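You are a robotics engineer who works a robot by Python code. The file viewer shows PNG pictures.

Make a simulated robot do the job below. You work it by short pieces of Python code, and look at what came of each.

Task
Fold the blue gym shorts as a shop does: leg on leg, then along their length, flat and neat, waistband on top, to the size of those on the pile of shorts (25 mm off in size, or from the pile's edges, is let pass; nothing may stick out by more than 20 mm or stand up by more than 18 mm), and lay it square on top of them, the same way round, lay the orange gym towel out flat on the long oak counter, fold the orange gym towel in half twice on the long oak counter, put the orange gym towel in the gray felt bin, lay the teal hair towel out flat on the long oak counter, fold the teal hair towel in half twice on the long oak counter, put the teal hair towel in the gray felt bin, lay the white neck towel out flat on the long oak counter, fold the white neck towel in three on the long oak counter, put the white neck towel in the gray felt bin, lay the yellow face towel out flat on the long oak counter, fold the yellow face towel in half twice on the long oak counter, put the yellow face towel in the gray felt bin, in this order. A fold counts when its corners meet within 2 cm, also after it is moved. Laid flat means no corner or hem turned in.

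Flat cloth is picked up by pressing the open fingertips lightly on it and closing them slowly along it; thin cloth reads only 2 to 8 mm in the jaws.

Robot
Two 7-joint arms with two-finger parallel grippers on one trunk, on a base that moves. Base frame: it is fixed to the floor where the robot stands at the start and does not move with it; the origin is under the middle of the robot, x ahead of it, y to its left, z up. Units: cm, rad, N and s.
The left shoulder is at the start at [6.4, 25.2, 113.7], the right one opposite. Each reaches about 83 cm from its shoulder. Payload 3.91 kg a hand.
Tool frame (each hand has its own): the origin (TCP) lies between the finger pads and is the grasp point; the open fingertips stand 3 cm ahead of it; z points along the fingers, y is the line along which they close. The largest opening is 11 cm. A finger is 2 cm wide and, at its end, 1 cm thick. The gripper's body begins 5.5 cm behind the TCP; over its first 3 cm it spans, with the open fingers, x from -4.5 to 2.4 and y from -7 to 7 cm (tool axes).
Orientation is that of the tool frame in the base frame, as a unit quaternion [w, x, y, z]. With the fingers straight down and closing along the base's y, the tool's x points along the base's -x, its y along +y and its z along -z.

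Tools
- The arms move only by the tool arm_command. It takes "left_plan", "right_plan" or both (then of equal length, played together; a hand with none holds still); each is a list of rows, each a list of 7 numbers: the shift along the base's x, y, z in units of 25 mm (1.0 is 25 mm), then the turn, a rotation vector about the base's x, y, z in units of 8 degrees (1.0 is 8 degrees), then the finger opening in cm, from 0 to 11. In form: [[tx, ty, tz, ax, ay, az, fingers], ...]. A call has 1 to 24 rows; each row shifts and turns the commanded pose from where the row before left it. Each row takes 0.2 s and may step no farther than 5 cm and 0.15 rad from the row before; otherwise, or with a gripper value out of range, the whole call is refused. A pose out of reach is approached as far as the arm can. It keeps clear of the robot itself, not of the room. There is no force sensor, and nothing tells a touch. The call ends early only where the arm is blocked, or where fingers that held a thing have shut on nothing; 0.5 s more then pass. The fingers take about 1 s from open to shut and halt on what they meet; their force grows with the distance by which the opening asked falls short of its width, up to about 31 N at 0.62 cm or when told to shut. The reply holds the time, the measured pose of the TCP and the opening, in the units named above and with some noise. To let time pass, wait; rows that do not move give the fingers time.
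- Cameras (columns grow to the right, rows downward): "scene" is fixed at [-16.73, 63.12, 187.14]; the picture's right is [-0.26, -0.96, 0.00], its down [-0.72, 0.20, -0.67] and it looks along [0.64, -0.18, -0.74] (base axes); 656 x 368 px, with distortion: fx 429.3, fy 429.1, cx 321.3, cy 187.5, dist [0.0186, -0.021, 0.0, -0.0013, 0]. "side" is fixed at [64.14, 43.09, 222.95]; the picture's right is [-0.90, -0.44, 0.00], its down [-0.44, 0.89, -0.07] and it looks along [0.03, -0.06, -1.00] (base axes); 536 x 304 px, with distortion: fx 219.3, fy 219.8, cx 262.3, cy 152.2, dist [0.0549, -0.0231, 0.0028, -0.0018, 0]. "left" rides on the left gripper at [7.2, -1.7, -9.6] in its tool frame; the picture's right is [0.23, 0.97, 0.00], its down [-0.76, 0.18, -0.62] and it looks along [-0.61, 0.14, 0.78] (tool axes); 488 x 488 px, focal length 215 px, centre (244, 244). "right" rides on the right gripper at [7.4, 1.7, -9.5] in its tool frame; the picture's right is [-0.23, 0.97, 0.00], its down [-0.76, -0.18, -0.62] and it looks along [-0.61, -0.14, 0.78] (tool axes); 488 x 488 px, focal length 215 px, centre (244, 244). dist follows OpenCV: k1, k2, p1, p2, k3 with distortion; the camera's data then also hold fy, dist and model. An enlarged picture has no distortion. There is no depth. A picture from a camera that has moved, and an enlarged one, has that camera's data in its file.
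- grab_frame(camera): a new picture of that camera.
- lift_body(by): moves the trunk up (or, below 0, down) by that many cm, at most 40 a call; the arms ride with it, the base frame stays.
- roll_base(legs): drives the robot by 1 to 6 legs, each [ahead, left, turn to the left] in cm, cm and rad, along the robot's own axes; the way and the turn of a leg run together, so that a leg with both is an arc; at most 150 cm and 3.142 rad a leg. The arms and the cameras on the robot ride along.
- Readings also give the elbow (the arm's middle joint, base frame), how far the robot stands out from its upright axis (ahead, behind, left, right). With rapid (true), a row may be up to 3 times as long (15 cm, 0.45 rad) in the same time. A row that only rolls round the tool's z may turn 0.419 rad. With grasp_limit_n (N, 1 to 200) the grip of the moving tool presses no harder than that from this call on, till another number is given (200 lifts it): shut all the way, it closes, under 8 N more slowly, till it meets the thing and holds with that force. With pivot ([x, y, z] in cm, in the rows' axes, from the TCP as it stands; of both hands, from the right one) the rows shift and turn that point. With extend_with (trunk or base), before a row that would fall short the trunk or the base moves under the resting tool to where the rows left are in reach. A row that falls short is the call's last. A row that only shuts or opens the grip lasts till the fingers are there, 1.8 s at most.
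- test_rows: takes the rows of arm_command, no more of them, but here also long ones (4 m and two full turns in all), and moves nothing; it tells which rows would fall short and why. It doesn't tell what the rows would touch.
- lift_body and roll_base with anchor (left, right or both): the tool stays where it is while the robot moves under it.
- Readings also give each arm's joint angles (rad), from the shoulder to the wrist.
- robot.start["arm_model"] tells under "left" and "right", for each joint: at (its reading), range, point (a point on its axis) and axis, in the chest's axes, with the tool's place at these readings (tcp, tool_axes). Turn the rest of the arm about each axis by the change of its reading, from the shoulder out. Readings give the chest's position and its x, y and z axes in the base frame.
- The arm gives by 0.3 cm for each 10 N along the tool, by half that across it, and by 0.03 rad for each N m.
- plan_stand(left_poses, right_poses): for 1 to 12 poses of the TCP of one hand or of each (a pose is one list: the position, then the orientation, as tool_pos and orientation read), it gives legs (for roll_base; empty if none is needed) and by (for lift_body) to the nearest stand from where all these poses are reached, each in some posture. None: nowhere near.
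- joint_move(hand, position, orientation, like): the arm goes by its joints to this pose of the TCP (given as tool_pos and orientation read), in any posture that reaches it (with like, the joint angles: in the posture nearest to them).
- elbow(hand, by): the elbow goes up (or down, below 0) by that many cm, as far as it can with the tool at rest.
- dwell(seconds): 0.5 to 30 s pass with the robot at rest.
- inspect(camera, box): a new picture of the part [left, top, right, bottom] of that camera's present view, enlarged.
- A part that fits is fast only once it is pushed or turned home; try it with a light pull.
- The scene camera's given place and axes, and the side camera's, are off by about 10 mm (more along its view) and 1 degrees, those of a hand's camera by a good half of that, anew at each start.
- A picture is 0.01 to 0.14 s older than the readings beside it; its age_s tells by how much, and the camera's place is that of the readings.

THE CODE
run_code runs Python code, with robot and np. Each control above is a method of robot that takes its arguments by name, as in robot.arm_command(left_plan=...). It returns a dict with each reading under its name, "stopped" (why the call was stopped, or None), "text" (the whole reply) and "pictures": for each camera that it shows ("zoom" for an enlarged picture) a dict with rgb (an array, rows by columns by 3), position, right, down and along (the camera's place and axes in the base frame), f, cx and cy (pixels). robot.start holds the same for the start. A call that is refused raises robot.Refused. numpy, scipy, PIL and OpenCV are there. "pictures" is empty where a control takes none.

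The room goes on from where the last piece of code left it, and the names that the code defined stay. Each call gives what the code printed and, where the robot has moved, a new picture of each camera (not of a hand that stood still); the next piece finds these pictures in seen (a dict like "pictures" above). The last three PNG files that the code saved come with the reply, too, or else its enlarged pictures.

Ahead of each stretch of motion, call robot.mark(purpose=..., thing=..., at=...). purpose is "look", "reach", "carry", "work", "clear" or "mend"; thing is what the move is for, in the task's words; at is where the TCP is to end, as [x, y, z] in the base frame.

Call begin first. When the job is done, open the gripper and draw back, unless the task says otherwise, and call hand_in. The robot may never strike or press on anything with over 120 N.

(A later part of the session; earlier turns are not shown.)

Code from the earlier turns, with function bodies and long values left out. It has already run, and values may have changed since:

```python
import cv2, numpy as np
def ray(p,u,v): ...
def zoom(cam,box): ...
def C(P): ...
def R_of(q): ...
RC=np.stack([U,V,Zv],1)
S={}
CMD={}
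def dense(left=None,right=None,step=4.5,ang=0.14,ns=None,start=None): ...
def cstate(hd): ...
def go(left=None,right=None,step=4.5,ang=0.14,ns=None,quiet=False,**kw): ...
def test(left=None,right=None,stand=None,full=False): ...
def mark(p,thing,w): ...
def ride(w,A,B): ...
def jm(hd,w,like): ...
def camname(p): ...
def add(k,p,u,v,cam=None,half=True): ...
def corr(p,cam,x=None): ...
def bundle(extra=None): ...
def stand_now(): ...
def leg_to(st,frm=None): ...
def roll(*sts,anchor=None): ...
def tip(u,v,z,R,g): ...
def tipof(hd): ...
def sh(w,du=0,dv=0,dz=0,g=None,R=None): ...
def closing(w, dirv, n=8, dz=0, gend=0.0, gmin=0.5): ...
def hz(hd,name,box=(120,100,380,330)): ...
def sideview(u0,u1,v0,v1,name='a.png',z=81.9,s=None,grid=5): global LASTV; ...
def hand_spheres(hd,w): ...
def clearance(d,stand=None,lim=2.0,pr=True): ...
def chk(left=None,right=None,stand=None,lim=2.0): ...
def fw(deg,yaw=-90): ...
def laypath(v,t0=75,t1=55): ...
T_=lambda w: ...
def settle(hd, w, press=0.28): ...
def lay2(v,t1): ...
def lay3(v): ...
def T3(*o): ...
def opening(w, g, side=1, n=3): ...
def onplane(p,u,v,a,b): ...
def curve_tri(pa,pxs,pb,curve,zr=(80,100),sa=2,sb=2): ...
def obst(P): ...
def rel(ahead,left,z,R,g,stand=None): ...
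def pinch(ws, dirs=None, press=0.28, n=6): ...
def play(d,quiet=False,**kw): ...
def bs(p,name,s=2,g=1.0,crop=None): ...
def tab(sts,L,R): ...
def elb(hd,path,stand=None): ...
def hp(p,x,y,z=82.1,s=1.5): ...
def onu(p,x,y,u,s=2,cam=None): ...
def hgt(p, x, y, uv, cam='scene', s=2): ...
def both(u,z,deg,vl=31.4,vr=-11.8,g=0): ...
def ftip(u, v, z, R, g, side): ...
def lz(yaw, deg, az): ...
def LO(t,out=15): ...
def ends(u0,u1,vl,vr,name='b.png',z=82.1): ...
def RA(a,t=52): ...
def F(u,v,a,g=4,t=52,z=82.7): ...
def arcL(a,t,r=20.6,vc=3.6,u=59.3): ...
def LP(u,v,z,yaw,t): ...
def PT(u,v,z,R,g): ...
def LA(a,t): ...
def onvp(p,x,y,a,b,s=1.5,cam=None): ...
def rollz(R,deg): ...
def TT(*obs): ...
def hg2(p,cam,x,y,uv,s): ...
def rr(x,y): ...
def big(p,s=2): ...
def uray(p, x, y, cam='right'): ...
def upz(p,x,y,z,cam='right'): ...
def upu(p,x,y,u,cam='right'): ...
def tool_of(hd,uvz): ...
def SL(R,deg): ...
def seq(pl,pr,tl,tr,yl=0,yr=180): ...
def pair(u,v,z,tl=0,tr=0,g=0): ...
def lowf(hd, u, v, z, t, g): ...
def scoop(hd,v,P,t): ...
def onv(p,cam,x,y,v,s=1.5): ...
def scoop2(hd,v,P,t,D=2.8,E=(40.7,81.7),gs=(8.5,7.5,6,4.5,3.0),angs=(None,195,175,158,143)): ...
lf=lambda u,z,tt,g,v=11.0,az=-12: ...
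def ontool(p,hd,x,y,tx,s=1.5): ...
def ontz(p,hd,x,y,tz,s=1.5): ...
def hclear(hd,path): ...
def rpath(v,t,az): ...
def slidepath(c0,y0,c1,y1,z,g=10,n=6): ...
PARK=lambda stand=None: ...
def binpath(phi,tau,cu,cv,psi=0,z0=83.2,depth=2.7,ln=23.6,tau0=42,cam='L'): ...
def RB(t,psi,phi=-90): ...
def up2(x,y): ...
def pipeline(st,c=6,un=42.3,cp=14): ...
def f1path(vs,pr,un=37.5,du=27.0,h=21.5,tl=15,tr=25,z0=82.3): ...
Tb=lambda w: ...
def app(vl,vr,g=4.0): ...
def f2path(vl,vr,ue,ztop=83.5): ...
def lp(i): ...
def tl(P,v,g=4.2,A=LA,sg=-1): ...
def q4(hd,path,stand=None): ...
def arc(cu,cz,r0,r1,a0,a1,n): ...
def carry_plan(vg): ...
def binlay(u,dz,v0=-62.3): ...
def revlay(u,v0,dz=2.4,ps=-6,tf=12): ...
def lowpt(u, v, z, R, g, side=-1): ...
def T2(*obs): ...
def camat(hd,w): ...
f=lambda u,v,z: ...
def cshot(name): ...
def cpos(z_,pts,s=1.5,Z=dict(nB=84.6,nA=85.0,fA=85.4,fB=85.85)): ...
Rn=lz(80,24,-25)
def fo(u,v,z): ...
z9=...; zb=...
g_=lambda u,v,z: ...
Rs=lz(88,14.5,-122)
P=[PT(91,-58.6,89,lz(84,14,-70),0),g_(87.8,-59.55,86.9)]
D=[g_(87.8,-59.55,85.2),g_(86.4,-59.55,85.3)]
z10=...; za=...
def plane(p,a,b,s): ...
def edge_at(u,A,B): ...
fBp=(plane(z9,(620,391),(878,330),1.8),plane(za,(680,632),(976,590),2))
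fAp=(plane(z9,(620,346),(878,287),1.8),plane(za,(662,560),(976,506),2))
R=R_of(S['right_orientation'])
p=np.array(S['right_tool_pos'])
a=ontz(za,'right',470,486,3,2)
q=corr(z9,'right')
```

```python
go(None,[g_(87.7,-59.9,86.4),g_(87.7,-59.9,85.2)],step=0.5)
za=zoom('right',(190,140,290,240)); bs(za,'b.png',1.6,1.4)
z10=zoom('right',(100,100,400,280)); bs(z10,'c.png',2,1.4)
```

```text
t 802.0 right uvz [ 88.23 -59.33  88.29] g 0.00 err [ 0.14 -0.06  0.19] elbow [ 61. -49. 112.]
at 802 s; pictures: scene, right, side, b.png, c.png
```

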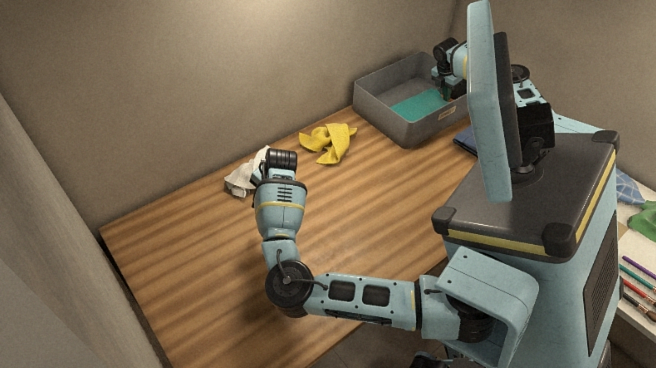

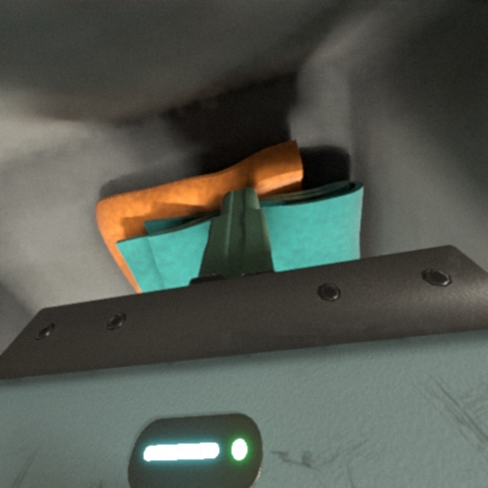

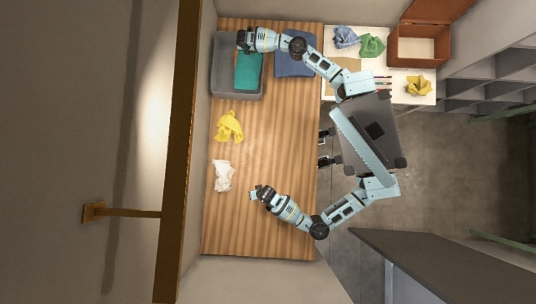

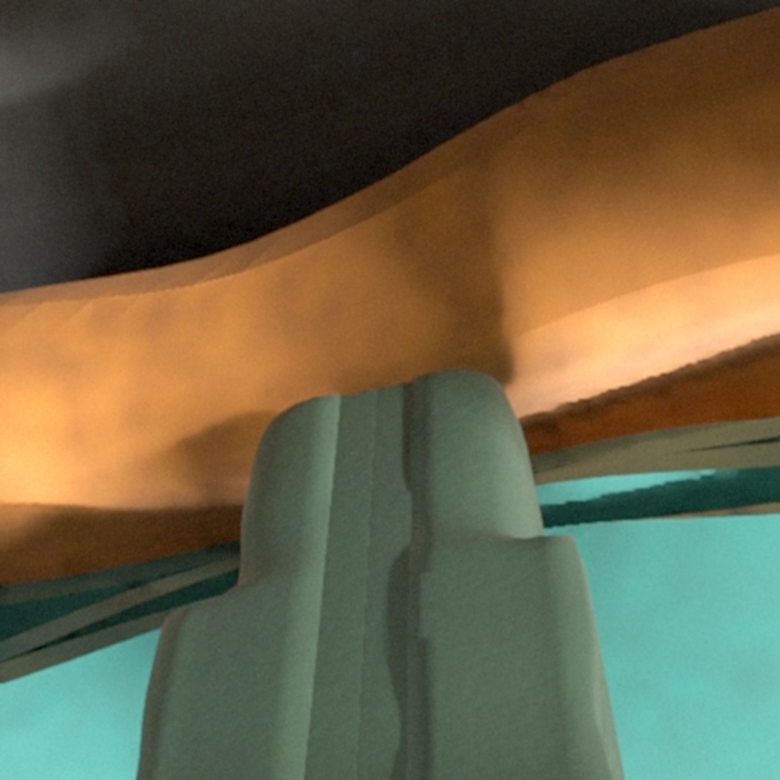

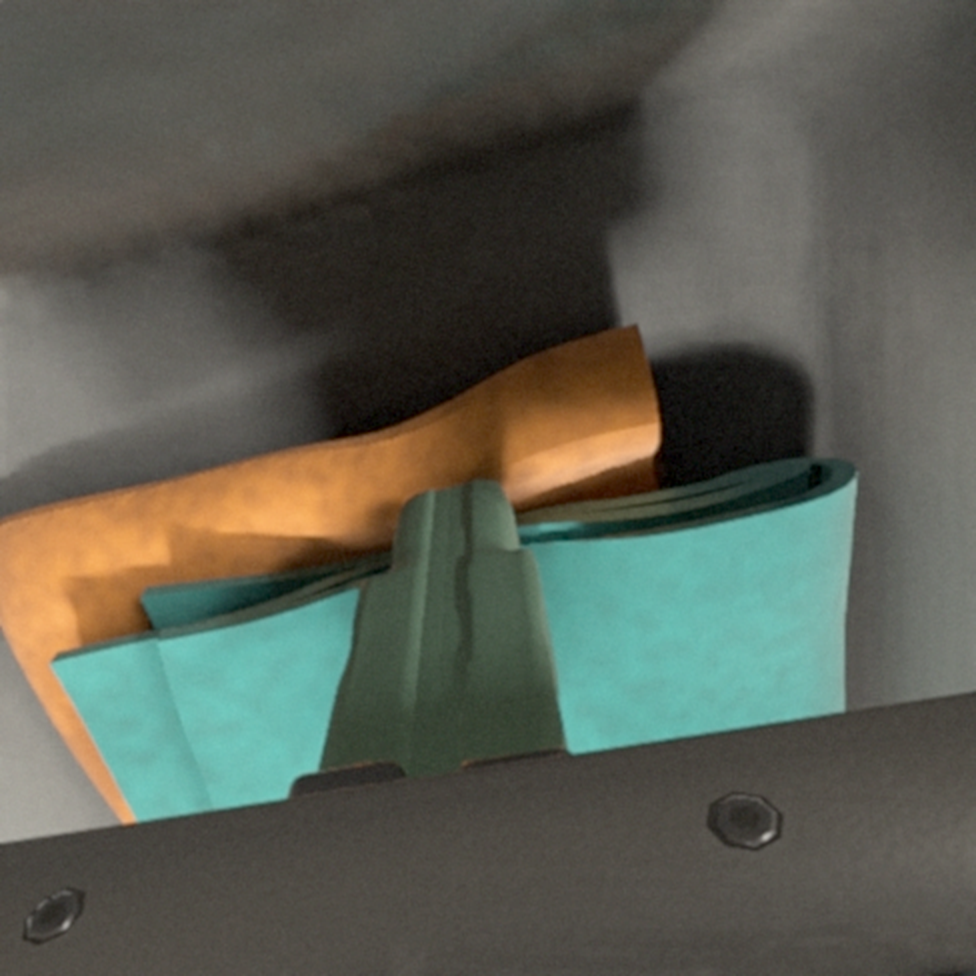

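```python
import inspect as _i
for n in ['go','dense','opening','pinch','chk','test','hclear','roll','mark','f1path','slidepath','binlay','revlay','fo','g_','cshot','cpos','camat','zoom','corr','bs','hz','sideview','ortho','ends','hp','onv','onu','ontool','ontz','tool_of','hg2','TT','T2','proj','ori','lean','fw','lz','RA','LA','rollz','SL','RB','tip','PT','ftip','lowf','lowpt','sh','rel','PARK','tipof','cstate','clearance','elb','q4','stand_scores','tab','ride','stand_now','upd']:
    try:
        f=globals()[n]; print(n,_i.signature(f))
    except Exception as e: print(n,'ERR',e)
print(S.keys() if hasattr(S,'keys') else S)
print(CMD)
cstate()
```

```text
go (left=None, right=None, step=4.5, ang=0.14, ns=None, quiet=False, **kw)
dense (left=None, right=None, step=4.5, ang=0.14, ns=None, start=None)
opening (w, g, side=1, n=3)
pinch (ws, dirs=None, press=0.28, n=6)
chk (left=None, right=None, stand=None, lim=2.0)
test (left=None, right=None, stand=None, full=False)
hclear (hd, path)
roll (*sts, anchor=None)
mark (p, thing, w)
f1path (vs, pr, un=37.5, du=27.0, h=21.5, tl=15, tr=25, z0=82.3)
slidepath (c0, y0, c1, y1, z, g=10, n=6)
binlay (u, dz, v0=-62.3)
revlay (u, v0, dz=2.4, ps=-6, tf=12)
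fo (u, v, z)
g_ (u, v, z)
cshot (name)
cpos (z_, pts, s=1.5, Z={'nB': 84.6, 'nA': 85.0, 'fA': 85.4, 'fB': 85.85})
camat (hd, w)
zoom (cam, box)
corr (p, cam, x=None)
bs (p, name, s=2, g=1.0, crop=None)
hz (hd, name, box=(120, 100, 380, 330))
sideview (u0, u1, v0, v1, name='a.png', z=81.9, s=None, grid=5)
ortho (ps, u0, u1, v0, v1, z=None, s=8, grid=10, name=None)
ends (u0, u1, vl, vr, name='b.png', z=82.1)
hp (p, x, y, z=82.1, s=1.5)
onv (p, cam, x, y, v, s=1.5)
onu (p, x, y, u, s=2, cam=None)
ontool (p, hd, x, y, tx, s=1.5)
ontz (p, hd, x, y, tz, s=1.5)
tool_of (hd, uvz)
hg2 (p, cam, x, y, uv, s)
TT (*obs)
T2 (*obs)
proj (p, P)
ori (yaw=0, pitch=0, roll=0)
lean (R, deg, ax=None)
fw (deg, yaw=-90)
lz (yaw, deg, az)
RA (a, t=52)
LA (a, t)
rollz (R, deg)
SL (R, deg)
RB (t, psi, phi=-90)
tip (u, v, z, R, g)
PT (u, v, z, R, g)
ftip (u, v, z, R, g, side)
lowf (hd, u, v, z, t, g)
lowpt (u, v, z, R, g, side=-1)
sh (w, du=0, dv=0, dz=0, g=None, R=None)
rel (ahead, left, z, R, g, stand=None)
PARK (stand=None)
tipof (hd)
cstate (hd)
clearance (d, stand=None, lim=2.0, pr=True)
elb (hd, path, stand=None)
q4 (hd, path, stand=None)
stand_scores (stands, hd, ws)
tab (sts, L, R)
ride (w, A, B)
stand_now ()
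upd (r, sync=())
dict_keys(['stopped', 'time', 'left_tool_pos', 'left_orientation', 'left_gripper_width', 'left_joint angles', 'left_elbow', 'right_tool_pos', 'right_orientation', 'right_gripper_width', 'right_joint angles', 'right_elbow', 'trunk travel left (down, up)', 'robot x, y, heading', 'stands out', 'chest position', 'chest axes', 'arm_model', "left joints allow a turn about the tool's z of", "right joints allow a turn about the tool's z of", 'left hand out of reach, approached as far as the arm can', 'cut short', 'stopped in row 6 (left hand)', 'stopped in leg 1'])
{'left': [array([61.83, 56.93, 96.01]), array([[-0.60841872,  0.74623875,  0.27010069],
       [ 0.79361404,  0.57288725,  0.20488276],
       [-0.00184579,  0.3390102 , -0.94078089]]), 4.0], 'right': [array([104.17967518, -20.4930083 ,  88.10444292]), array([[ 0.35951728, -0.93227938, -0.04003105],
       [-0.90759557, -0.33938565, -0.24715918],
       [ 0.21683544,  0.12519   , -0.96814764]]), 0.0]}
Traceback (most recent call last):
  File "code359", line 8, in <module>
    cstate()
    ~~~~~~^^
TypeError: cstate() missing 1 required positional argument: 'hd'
at 802 s; pictures: none, as the robot has not moved
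```

```python
print(cstate('right'))
print(tipof('right'), tipof('left'))
import dis
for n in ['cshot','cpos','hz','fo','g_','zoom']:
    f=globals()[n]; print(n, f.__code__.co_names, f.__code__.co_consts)
z_=cshot('a.png')
```

```text
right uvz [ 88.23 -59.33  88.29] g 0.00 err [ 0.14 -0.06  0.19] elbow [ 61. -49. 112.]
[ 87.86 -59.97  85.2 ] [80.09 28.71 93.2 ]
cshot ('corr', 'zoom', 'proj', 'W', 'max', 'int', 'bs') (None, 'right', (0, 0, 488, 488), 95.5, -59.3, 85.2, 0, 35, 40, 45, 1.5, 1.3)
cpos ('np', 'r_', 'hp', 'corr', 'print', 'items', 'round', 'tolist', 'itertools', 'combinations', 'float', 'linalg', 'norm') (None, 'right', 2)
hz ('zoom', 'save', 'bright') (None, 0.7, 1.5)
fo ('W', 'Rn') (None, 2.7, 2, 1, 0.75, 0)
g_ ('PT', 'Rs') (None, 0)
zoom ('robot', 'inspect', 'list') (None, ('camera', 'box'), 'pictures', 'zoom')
at 802 s; pictures: a.png
```

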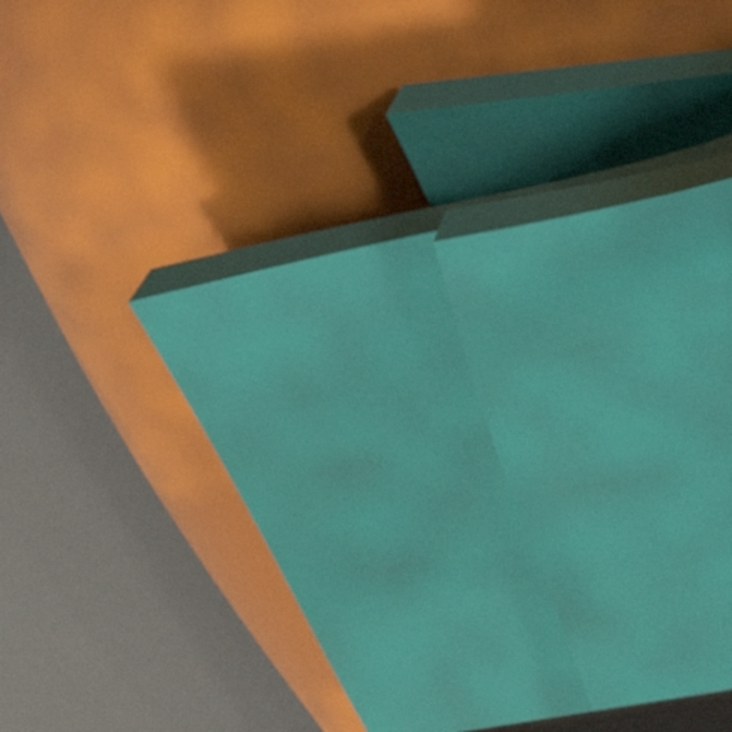

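```python
p=zoom('right',(0,0,488,488)); bs(p,'a.png',1.5,1.3)
p2=zoom('right',(150,150,330,330)); bs(p2,'b.png',1.5,1.3)
print(p['rgb'].shape,p2['rgb'].shape)
cpos(z_,dict(nB=(388,112),fA=(131,301),fB=(435,240)))
```

```text
(488, 488, 3) (488, 488, 3)
{'nB': [94.46, -60.86, 84.6], 'fA': [96.4, -60.26, 85.4], 'fB': [93.97, -60.18, 85.85]} [('nB', 'fA', 2.03, 2.18), ('nB', 'fB', 0.83, 1.5), ('fA', 'fB', 2.44, 2.48)]
at 802 s; pictures: a.png, b.png
```

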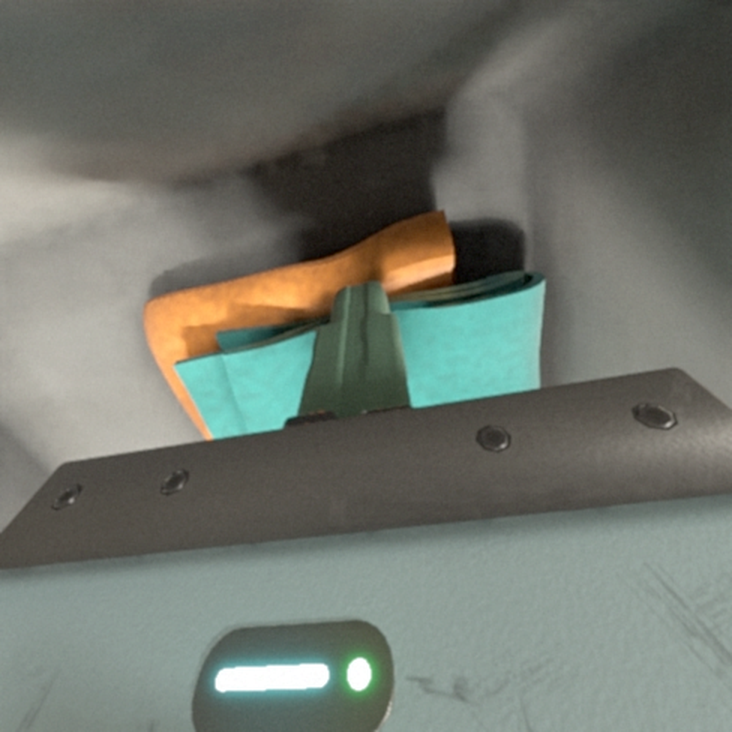

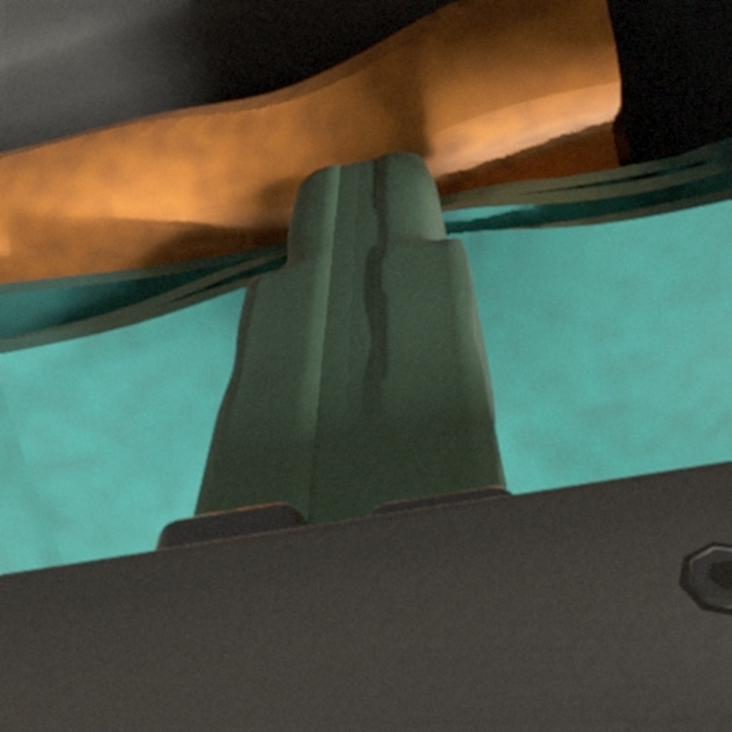

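```python
mark('mend','teal hair towel',g_(86.1,-59.9,85.3))
r=go(None,[g_(87.2,-59.9,85.25),g_(86.65,-59.9,85.3),g_(86.1,-59.9,85.3)],ns=1)
print(cstate('right'))
z_=cshot('a.png')
```

```text
Traceback (most recent call last):
  File "code362", line 2, in <module>
    r=go(None,[g_(87.2,-59.9,85.25),g_(86.65,-59.9,85.3),g_(86.1,-59.9,85.3)],ns=1)
  File "code9", line 46, in go
    def go(left=None,right=None,step=4.5,ang=0.14,ns=None,quiet=False,**kw): return play(dense(left,right,step,ang,ns),quiet,**kw)
                                                                                         ~~~~~^^^^^^^^^^^^^^^^^^^^^^^^
  File "code9", line 23, in dense
    if ns and ns[i]: n=max(n,ns[i])
              ~~^^^
TypeError: 'int' object is not subscriptable
at 802 s; pictures: none, as the robot has not moved
```

```python
r=go(None,[g_(87.2,-59.9,85.25),g_(86.65,-59.9,85.3),g_(86.1,-59.9,85.3)])
print(cstate('right'))
z_=cshot('a.png')
```

```text
t 803.1 right uvz [ 86.77 -59.25  88.27] g 0.00 err [0.27 0.01 0.07] elbow [ 59. -51. 112.]
right uvz [ 86.77 -59.25  88.27] g 0.00 err [0.27 0.01 0.07] elbow [ 59. -51. 112.]
at 803 s; pictures: scene, right, side, a.png
```

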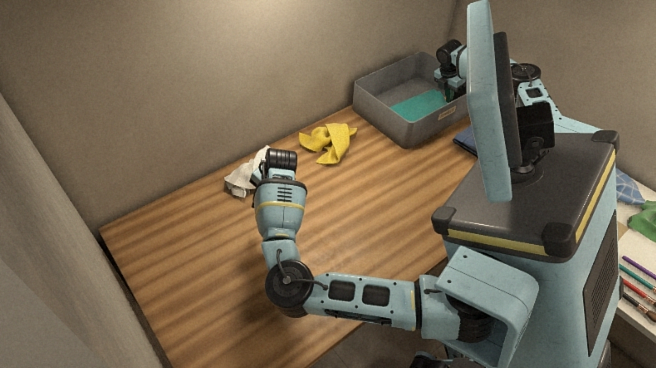

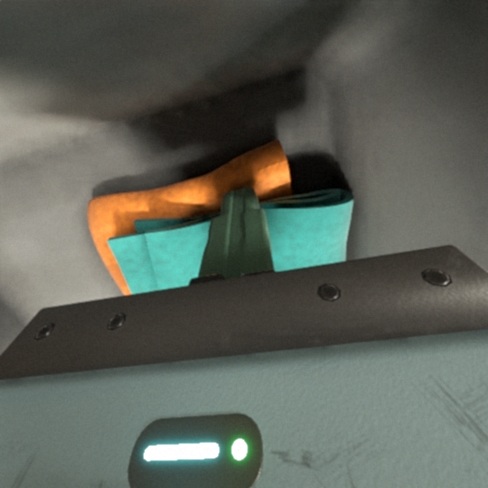

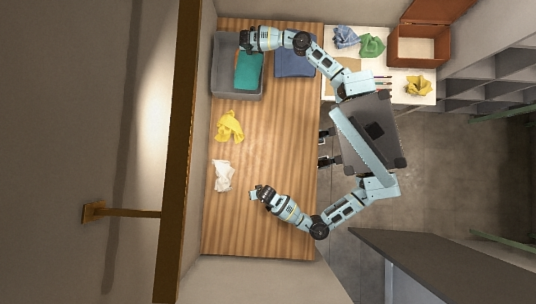

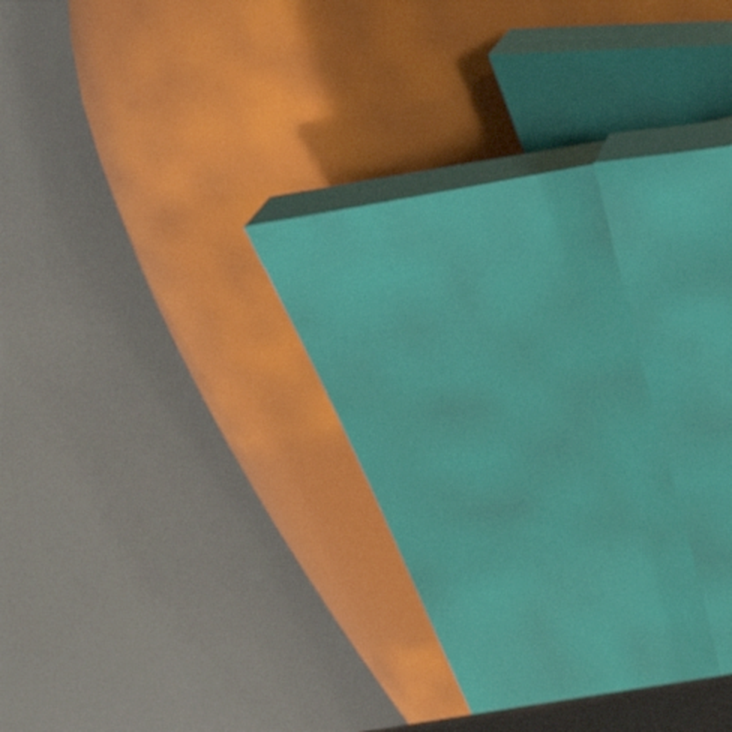

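```python
cpos(z_,dict(nB=(489,54),fA=(246,227),fB=(595,162)))
```

```text
{'nB': [93.56, -61.04, 84.6], 'fA': [95.32, -60.51, 85.4], 'fB': [92.58, -60.37, 85.85]} [('nB', 'fA', 1.84, 2.0), ('nB', 'fB', 1.18, 1.72), ('fA', 'fB', 2.74, 2.77)]
at 803 s; pictures: none, as the robot has not moved
```

```python
path=[g_(86.2,-59.9,86.3),g_(87.5,-59.5,88.0),g_(90.6,-58.6,88.2)]
print(hclear('right',path))
r=go(None,path)
print(cstate('right'))
z_=cshot('a.png')
```

```text
(1.8, 'body', 0)
STOPPED None ['right hand out of reach, approached as far as the arm can: row 3 (row 3: the arm is stretched; short by 0.6 cm and 0.0 rad)']
right uvz [ 90.54 -58.15  91.04] g 0.00 err [0. 0. 0.] elbow [ 64. -44. 112.]
Traceback (most recent call last):
  File "code365", line 3, in <module>
    r=go(None,path)
  File "code9", line 46, in go
    def go(left=None,right=None,step=4.5,ang=0.14,ns=None,quiet=False,**kw): return play(dense(left,right,step,ang,ns),quiet,**kw)
                                                                                    ~~~~^^^^^^^^^^^^^^^^^^^^^^^^^^^^^^^^^^^^^^^^^^
  File "code78", line 22, in play
    raise RuntimeError('stopped')
RuntimeError: stopped
at 804 s; pictures: scene, right, side
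```

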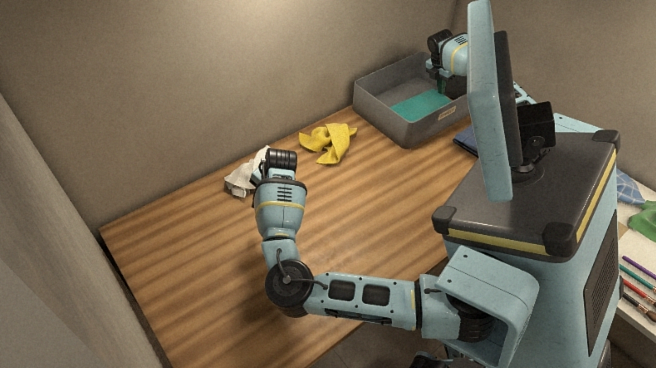

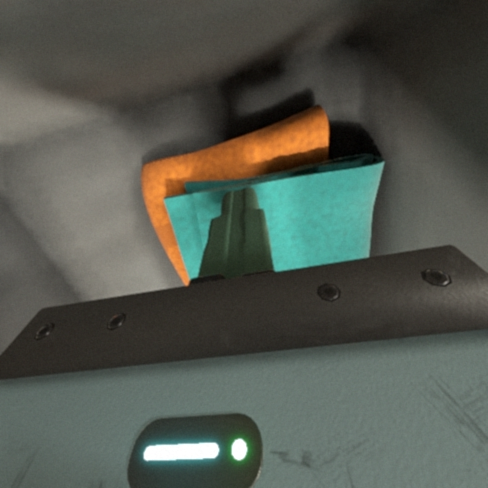

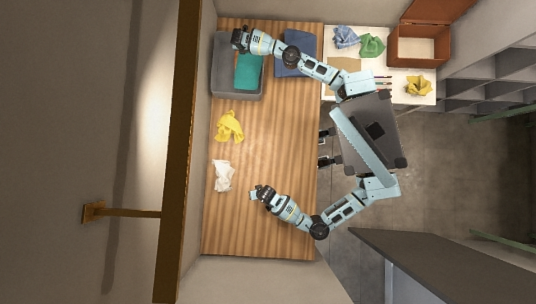

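```python
z_=cshot('a.png')
print(Rs, Rn)
for R_ in [Rn, lz(80,24,-25), lz(85,22,-40), lz(85,20,-60)]:
    print(test(None,[PT(91.3,-58.6,87.5,R_,0),PT(91.3,-58.6,85.7,R_,0),PT(93.3,-58.6,85.7,R_,0)]))
```

```text
[[ 0.35951728 -0.93227938 -0.04003105]
 [-0.90759557 -0.33938565 -0.24715918]
 [ 0.21683544  0.12519    -0.96814764]] [[ 0.19918891 -0.89170223  0.40643684]
 [-0.97429039 -0.22475421 -0.01561373]
 [ 0.10527119 -0.39287743 -0.91354546]]
every row is in reach
every row is in reach
every row is in reach
every row is in reach
at 804 s; pictures: scene, side, a.png
```

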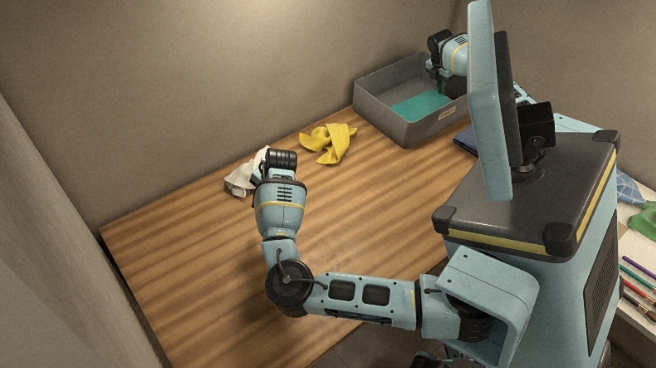

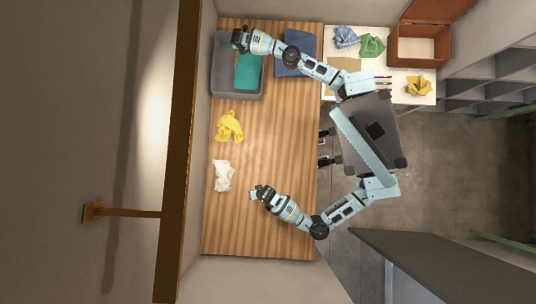

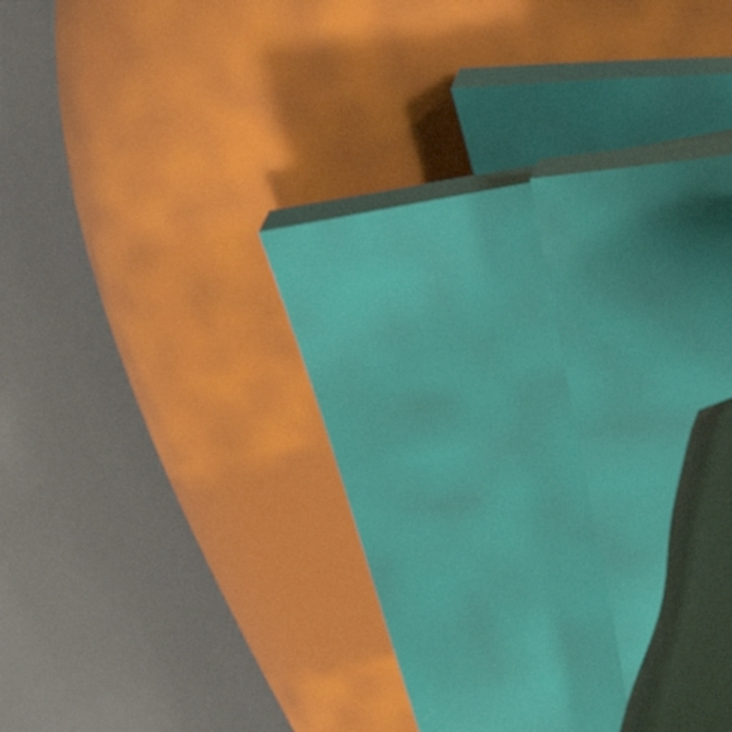

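```python
cpos(z_,dict(nB=(452,88),fA=(259,232),fB=(531,179)))
print(tipof('right'))
print(S['right_tool_pos'])
```

```text
{'nB': [93.8, -61.07, 84.6], 'fA': [95.5, -60.52, 85.4], 'fB': [93.19, -60.37, 85.85]} [('nB', 'fA', 1.78, 1.95), ('nB', 'fB', 0.92, 1.55), ('fA', 'fB', 2.31, 2.35)]
[ 90.16 -58.78  87.95]
[106.0, -18.52, 91.04]
at 804 s; pictures: none, as the robot has not moved
```

```python
path=[fo(91.0,-58.4,87.3),fo(91.0,-58.4,86.2),fo(91.0,-58.4,85.55)]
print(hclear('right',path), test(None,path+[fo(92.6,-58.4,85.55)]))
mark('mend','teal hair towel',fo(92.5,-58.4,85.55))
r=go(None,path,ang=0.1)
z_=cshot('a.png')
p=zoom('right',(130,130,330,330)); bs(p,'b.png',1.5,1.3)
```

```text
(1.5, 'body', 2) every row is in reach
t 806.4 right uvz [ 90.8  -58.07  88.46] g 0.00 err [ 0.12 -0.03  0.15] elbow [ 54. -56. 113.]
at 806 s; pictures: scene, right, side, a.png, b.png
```

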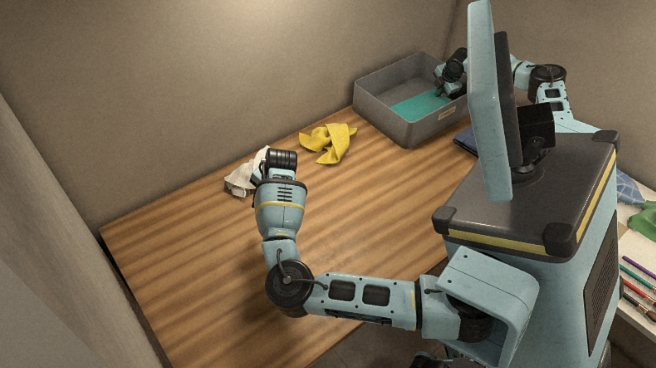

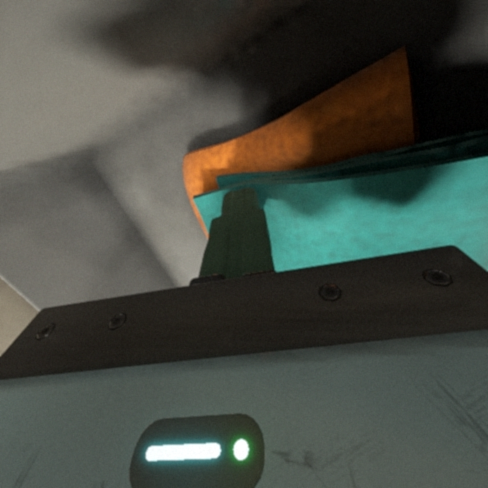

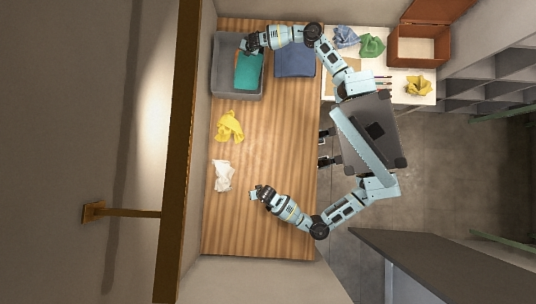

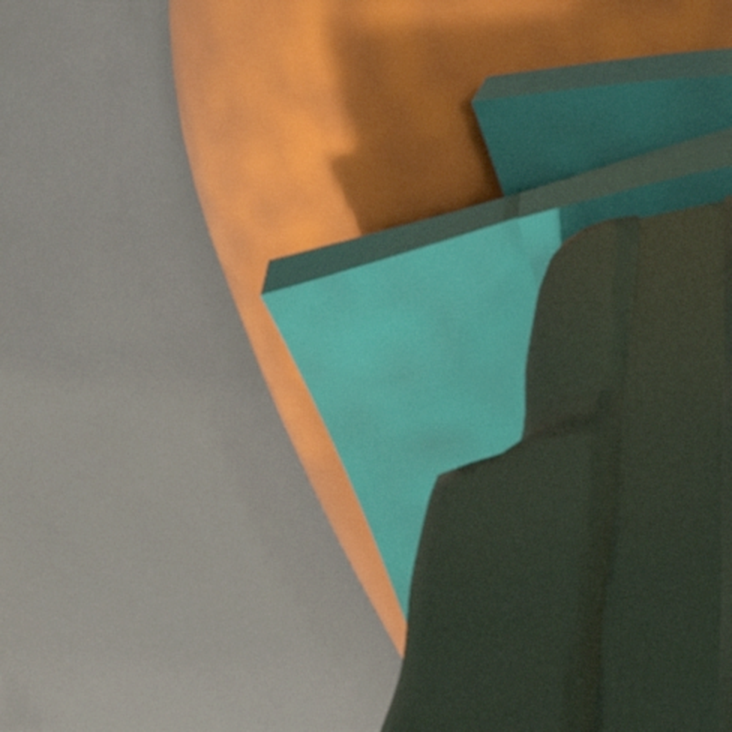

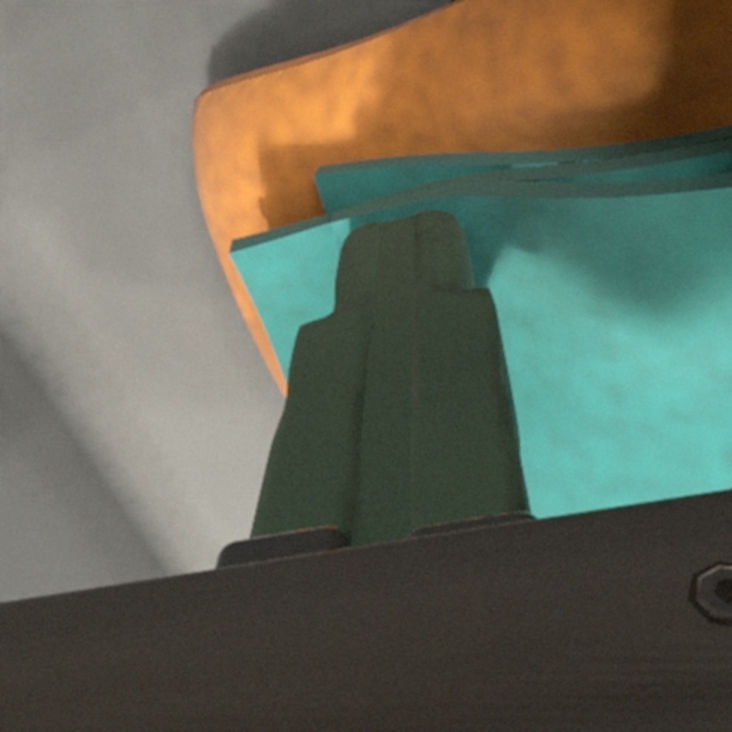

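```python
r=go(None,[fo(91.0,-58.4,85.95),fo(91.4,-58.4,85.95),fo(91.8,-58.4,85.92)])
z_=cshot('a.png')
```

```text
t 807.3 right uvz [ 91.56 -58.02  88.71] g 0.00 err [0.08 0.02 0.03] elbow [ 55. -55. 113.]
at 807 s; pictures: scene, right, side, a.png
```

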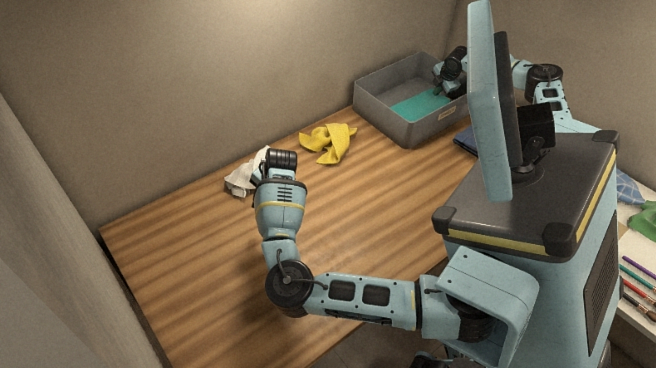

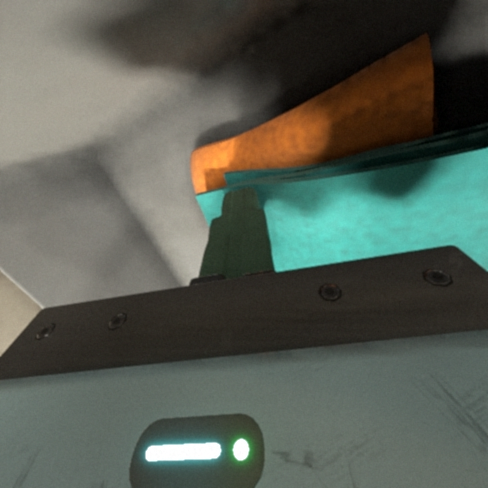

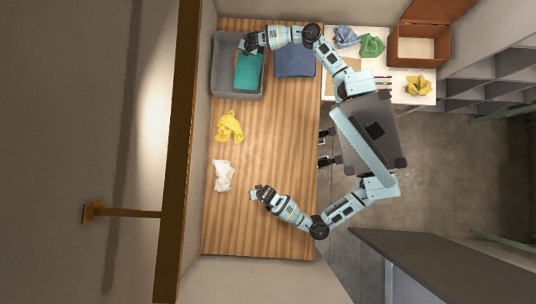

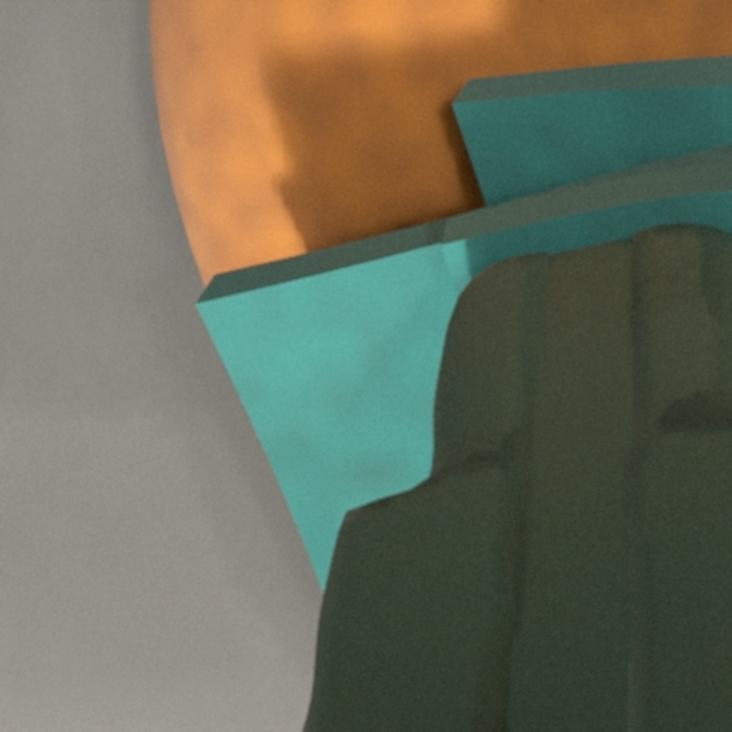

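```python
cpos(z_,dict(nB=(452,103),fA=(197,302),fB=(441,243)))
```

```text
{'nB': [93.78, -60.84, 84.6], 'fA': [96.17, -60.16, 85.4], 'fB': [93.49, -60.16, 85.85]} [('nB', 'fA', 2.48, 2.6), ('nB', 'fB', 0.73, 1.45), ('fA', 'fB', 2.68, 2.72)]
at 807 s; pictures: none, as the robot has not moved
```

```python
r=go(None,[fo(91.8,-58.4,86.3),fo(92.1,-58.4,86.3),fo(92.4,-58.4,86.3)])
z_=cshot('a.png')
```

```text
t 808.3 right uvz [ 92.16 -58.03  89.13] g 0.00 err [0.08 0.01 0.07] elbow [ 55. -55. 113.]
at 808 s; pictures: scene, right, side, a.png
```

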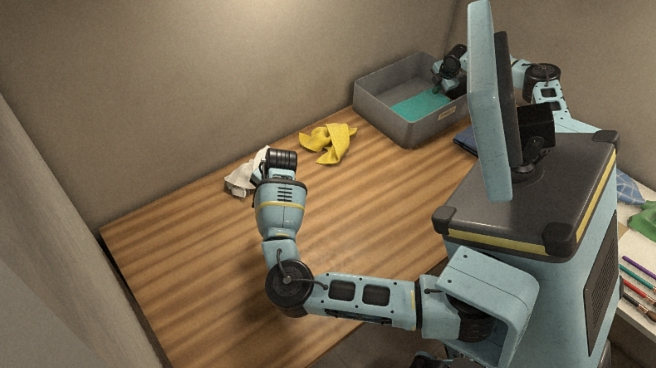

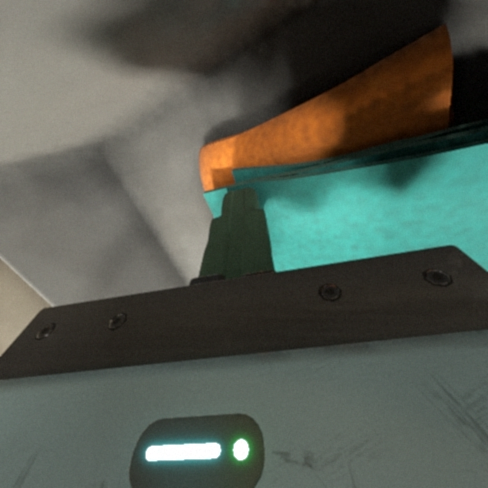

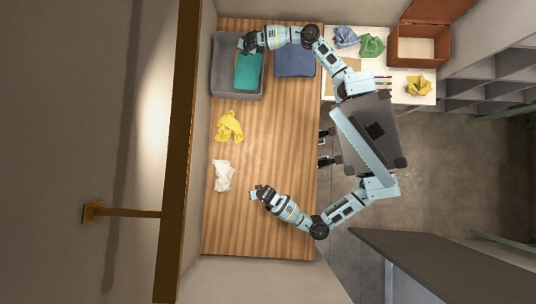

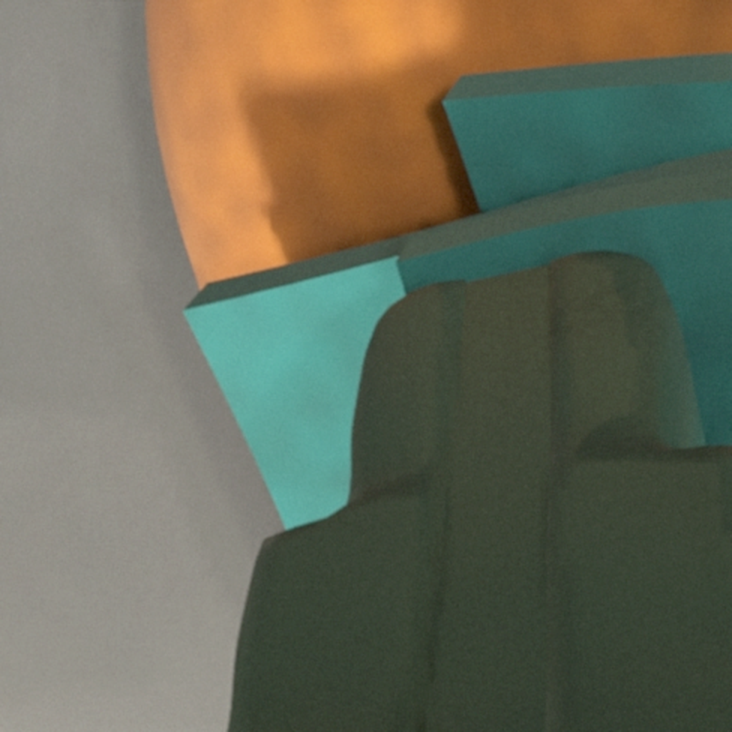

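```python
r=go(None,[fo(92.75,-58.4,86.28),fo(93.1,-58.4,86.26),fo(93.45,-58.4,86.24)])
z_=cshot('a.png')
```

```text
t 809.3 right uvz [ 93.25 -57.97  89.06] g 0.00 err [0.12 0.07 0.06] elbow [ 56. -54. 112.]
at 809 s; pictures: scene, right, side, a.png
```

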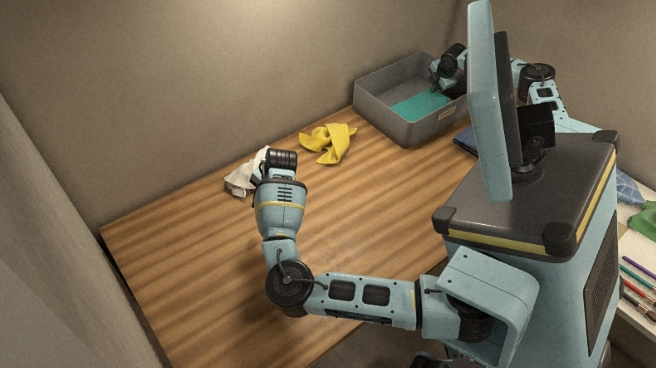

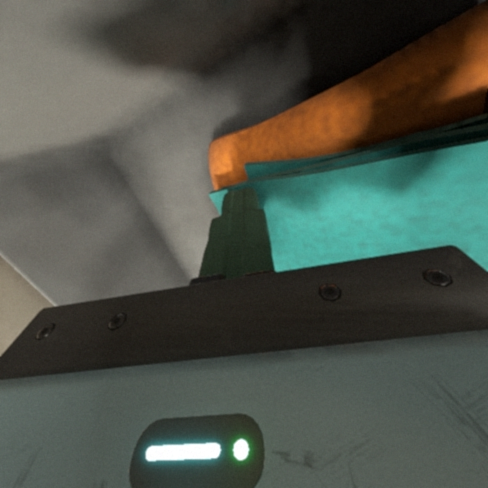

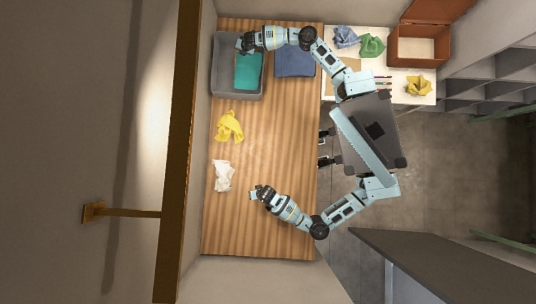

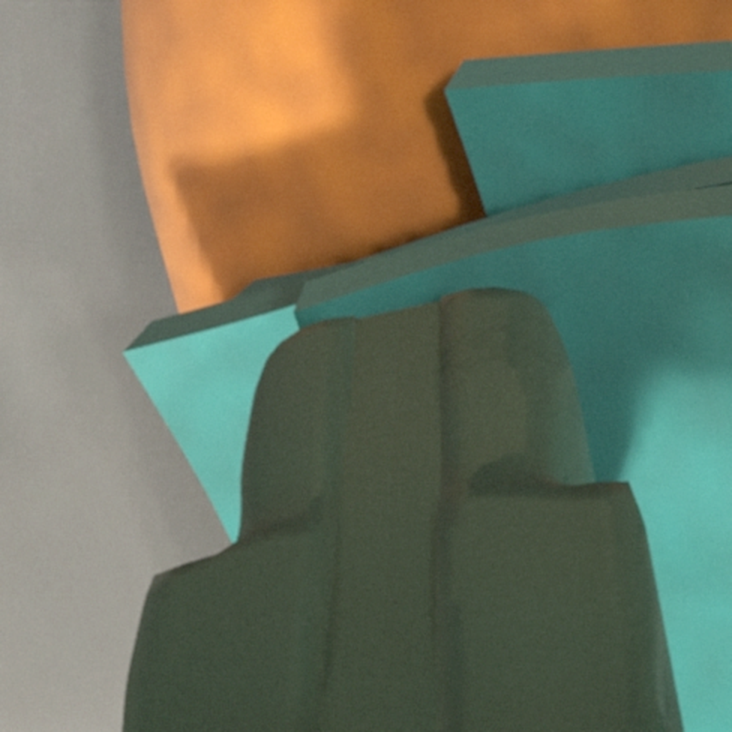

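```python
cpos(z_,dict(nB=(446,89),nA=(243,295),fA=(124,351),fB=(294,307)),Z={'nB':84.6,'nA':85.1,'fA':85.9,'fB':86.1})
print(C(z_['position']))
```

```text
{'nB': [94.03, -60.82, 84.6], 'nA': [95.99, -59.97, 85.1], 'fA': [96.62, -59.99, 85.9], 'fB': [94.92, -60.0, 86.1]} [('nB', 'nA', 2.14, 2.19), ('nB', 'fA', 2.71, 3.01), ('nB', 'fB', 1.21, 1.93), ('nA', 'fA', 0.63, 1.02), ('nA', 'fB', 1.07, 1.46), ('fA', 'fB', 1.69, 1.71)]
[ 86.77081467 -63.24696137  97.83      ]
at 809 s; pictures: none, as the robot has not moved
```

```python
from scipy.spatial.transform import Rotation as Rot, Slerp
Rm=Slerp([0,1],Rot.from_matrix([Rn,Rs]))(0.5).as_matrix()
path=[fo(93.45,-58.4,87.6),PT(90.5,-58.7,88.5,Rm,0),g_(87.6,-59.2,88.0)]
print(hclear('right',path), test(None,path+[g_(87.6,-59.2,85.9),g_(85.6,-59.2,85.9)]), hclear('right',[g_(87.6,-59.2,85.9),g_(85.6,-59.2,85.9)]))
mark('mend','teal hair towel',g_(85.8,-59.2,85.9))
r=go(None,path,ang=0.12)
z_=cshot('a.png')
p=zoom('right',(130,130,400,400)); bs(p,'b.png',1.5,1.3)
```

```text
(3.4, 'cam', 0) every row is in reach (1.1, 'body', 1)
t 811.4 right uvz [ 88.08 -58.47  90.94] g 0.00 err [0.09 0.09 0.04] elbow [ 60. -50. 113.]
at 811 s; pictures: scene, right, side, a.png, b.png
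```

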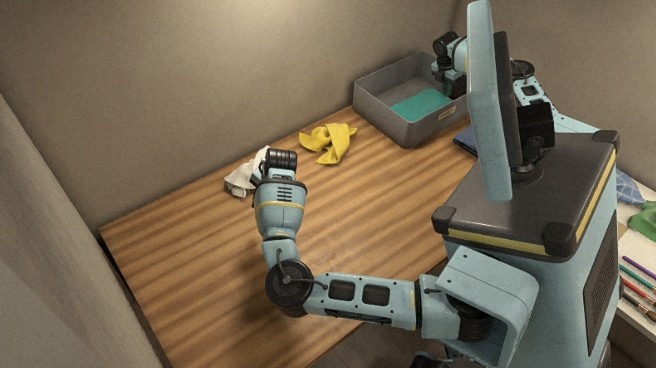

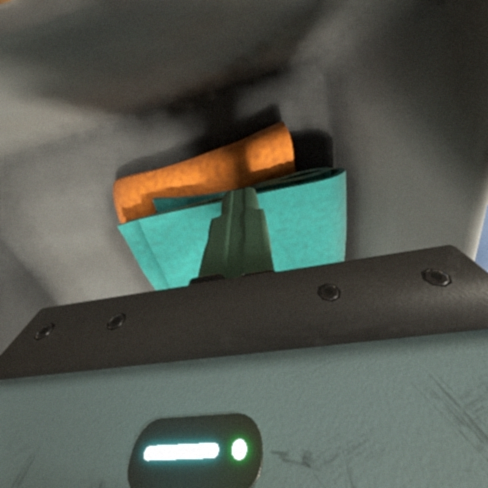

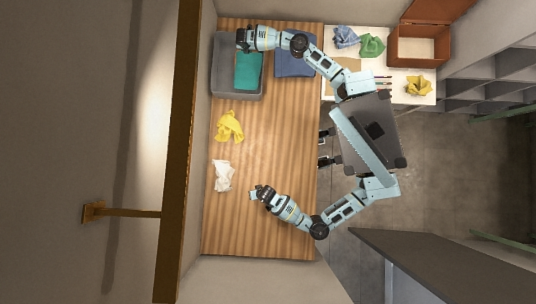

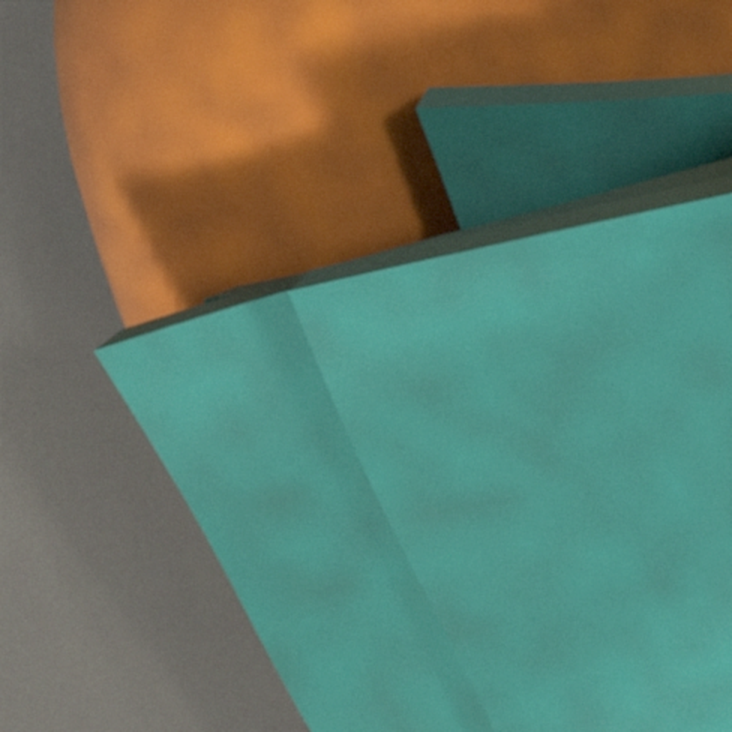

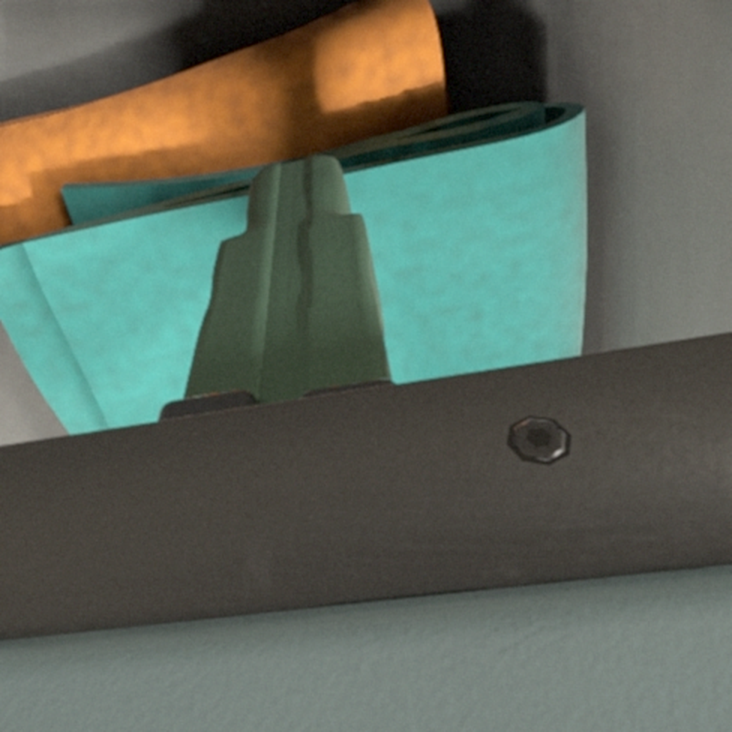

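```python
cpos(z_,dict(nB=(416,108),nA=(198,308),fA=(94,351),fB=(288,291)),Z={'nB':84.6,'nA':85.1,'fA':85.6,'fB':85.95})
pc=corr(p,'right')
for (x,y,z) in [(585,108,86.5),(545,103,85.3),(585,350,86.5),(445,110,83.5)]: print(hp(pc,x,y,z,1.5))
print(C(z_['position']))
# triangulate the corners from the two relaxed views
print(S['right_tool_pos'])
```

```text
{'nB': [94.03, -61.02, 84.6], 'nA': [96.25, -60.06, 85.1], 'fA': [96.93, -60.07, 85.6], 'fB': [95.07, -60.13, 85.95]} [('nB', 'nA', 2.42, 2.47), ('nB', 'fA', 3.06, 3.22), ('nB', 'fB', 1.37, 1.93), ('nA', 'fA', 0.68, 0.85), ('nA', 'fB', 1.18, 1.45), ('fA', 'fB', 1.86, 1.89)]
[ 80.16695601 -59.36596849]
[ 80.63237366 -59.52745536]
[ 80.74972114 -52.34140534]
[ 82.82054376 -59.81742627]
[ 87.40061825 -63.5550968  101.89      ]
[103.86, -19.77, 90.94]
at 811 s; pictures: none, as the robot has not moved
```

```python
r=go(None,[g_(87.6,-59.0,86.7),g_(87.6,-59.0,86.0),g_(87.1,-59.0,85.95),g_(86.6,-59.05,85.95)])
z_=cshot('a.png')
p=zoom('right',(130,130,400,400)); bs(p,'b.png',1.5,1.3)
```

```text
t 812.4 right uvz [ 87.15 -58.37  88.92] g 0.00 err [0.15 0.04 0.07] elbow [ 59. -51. 113.]
at 812 s; pictures: scene, right, side, a.png, b.png
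```

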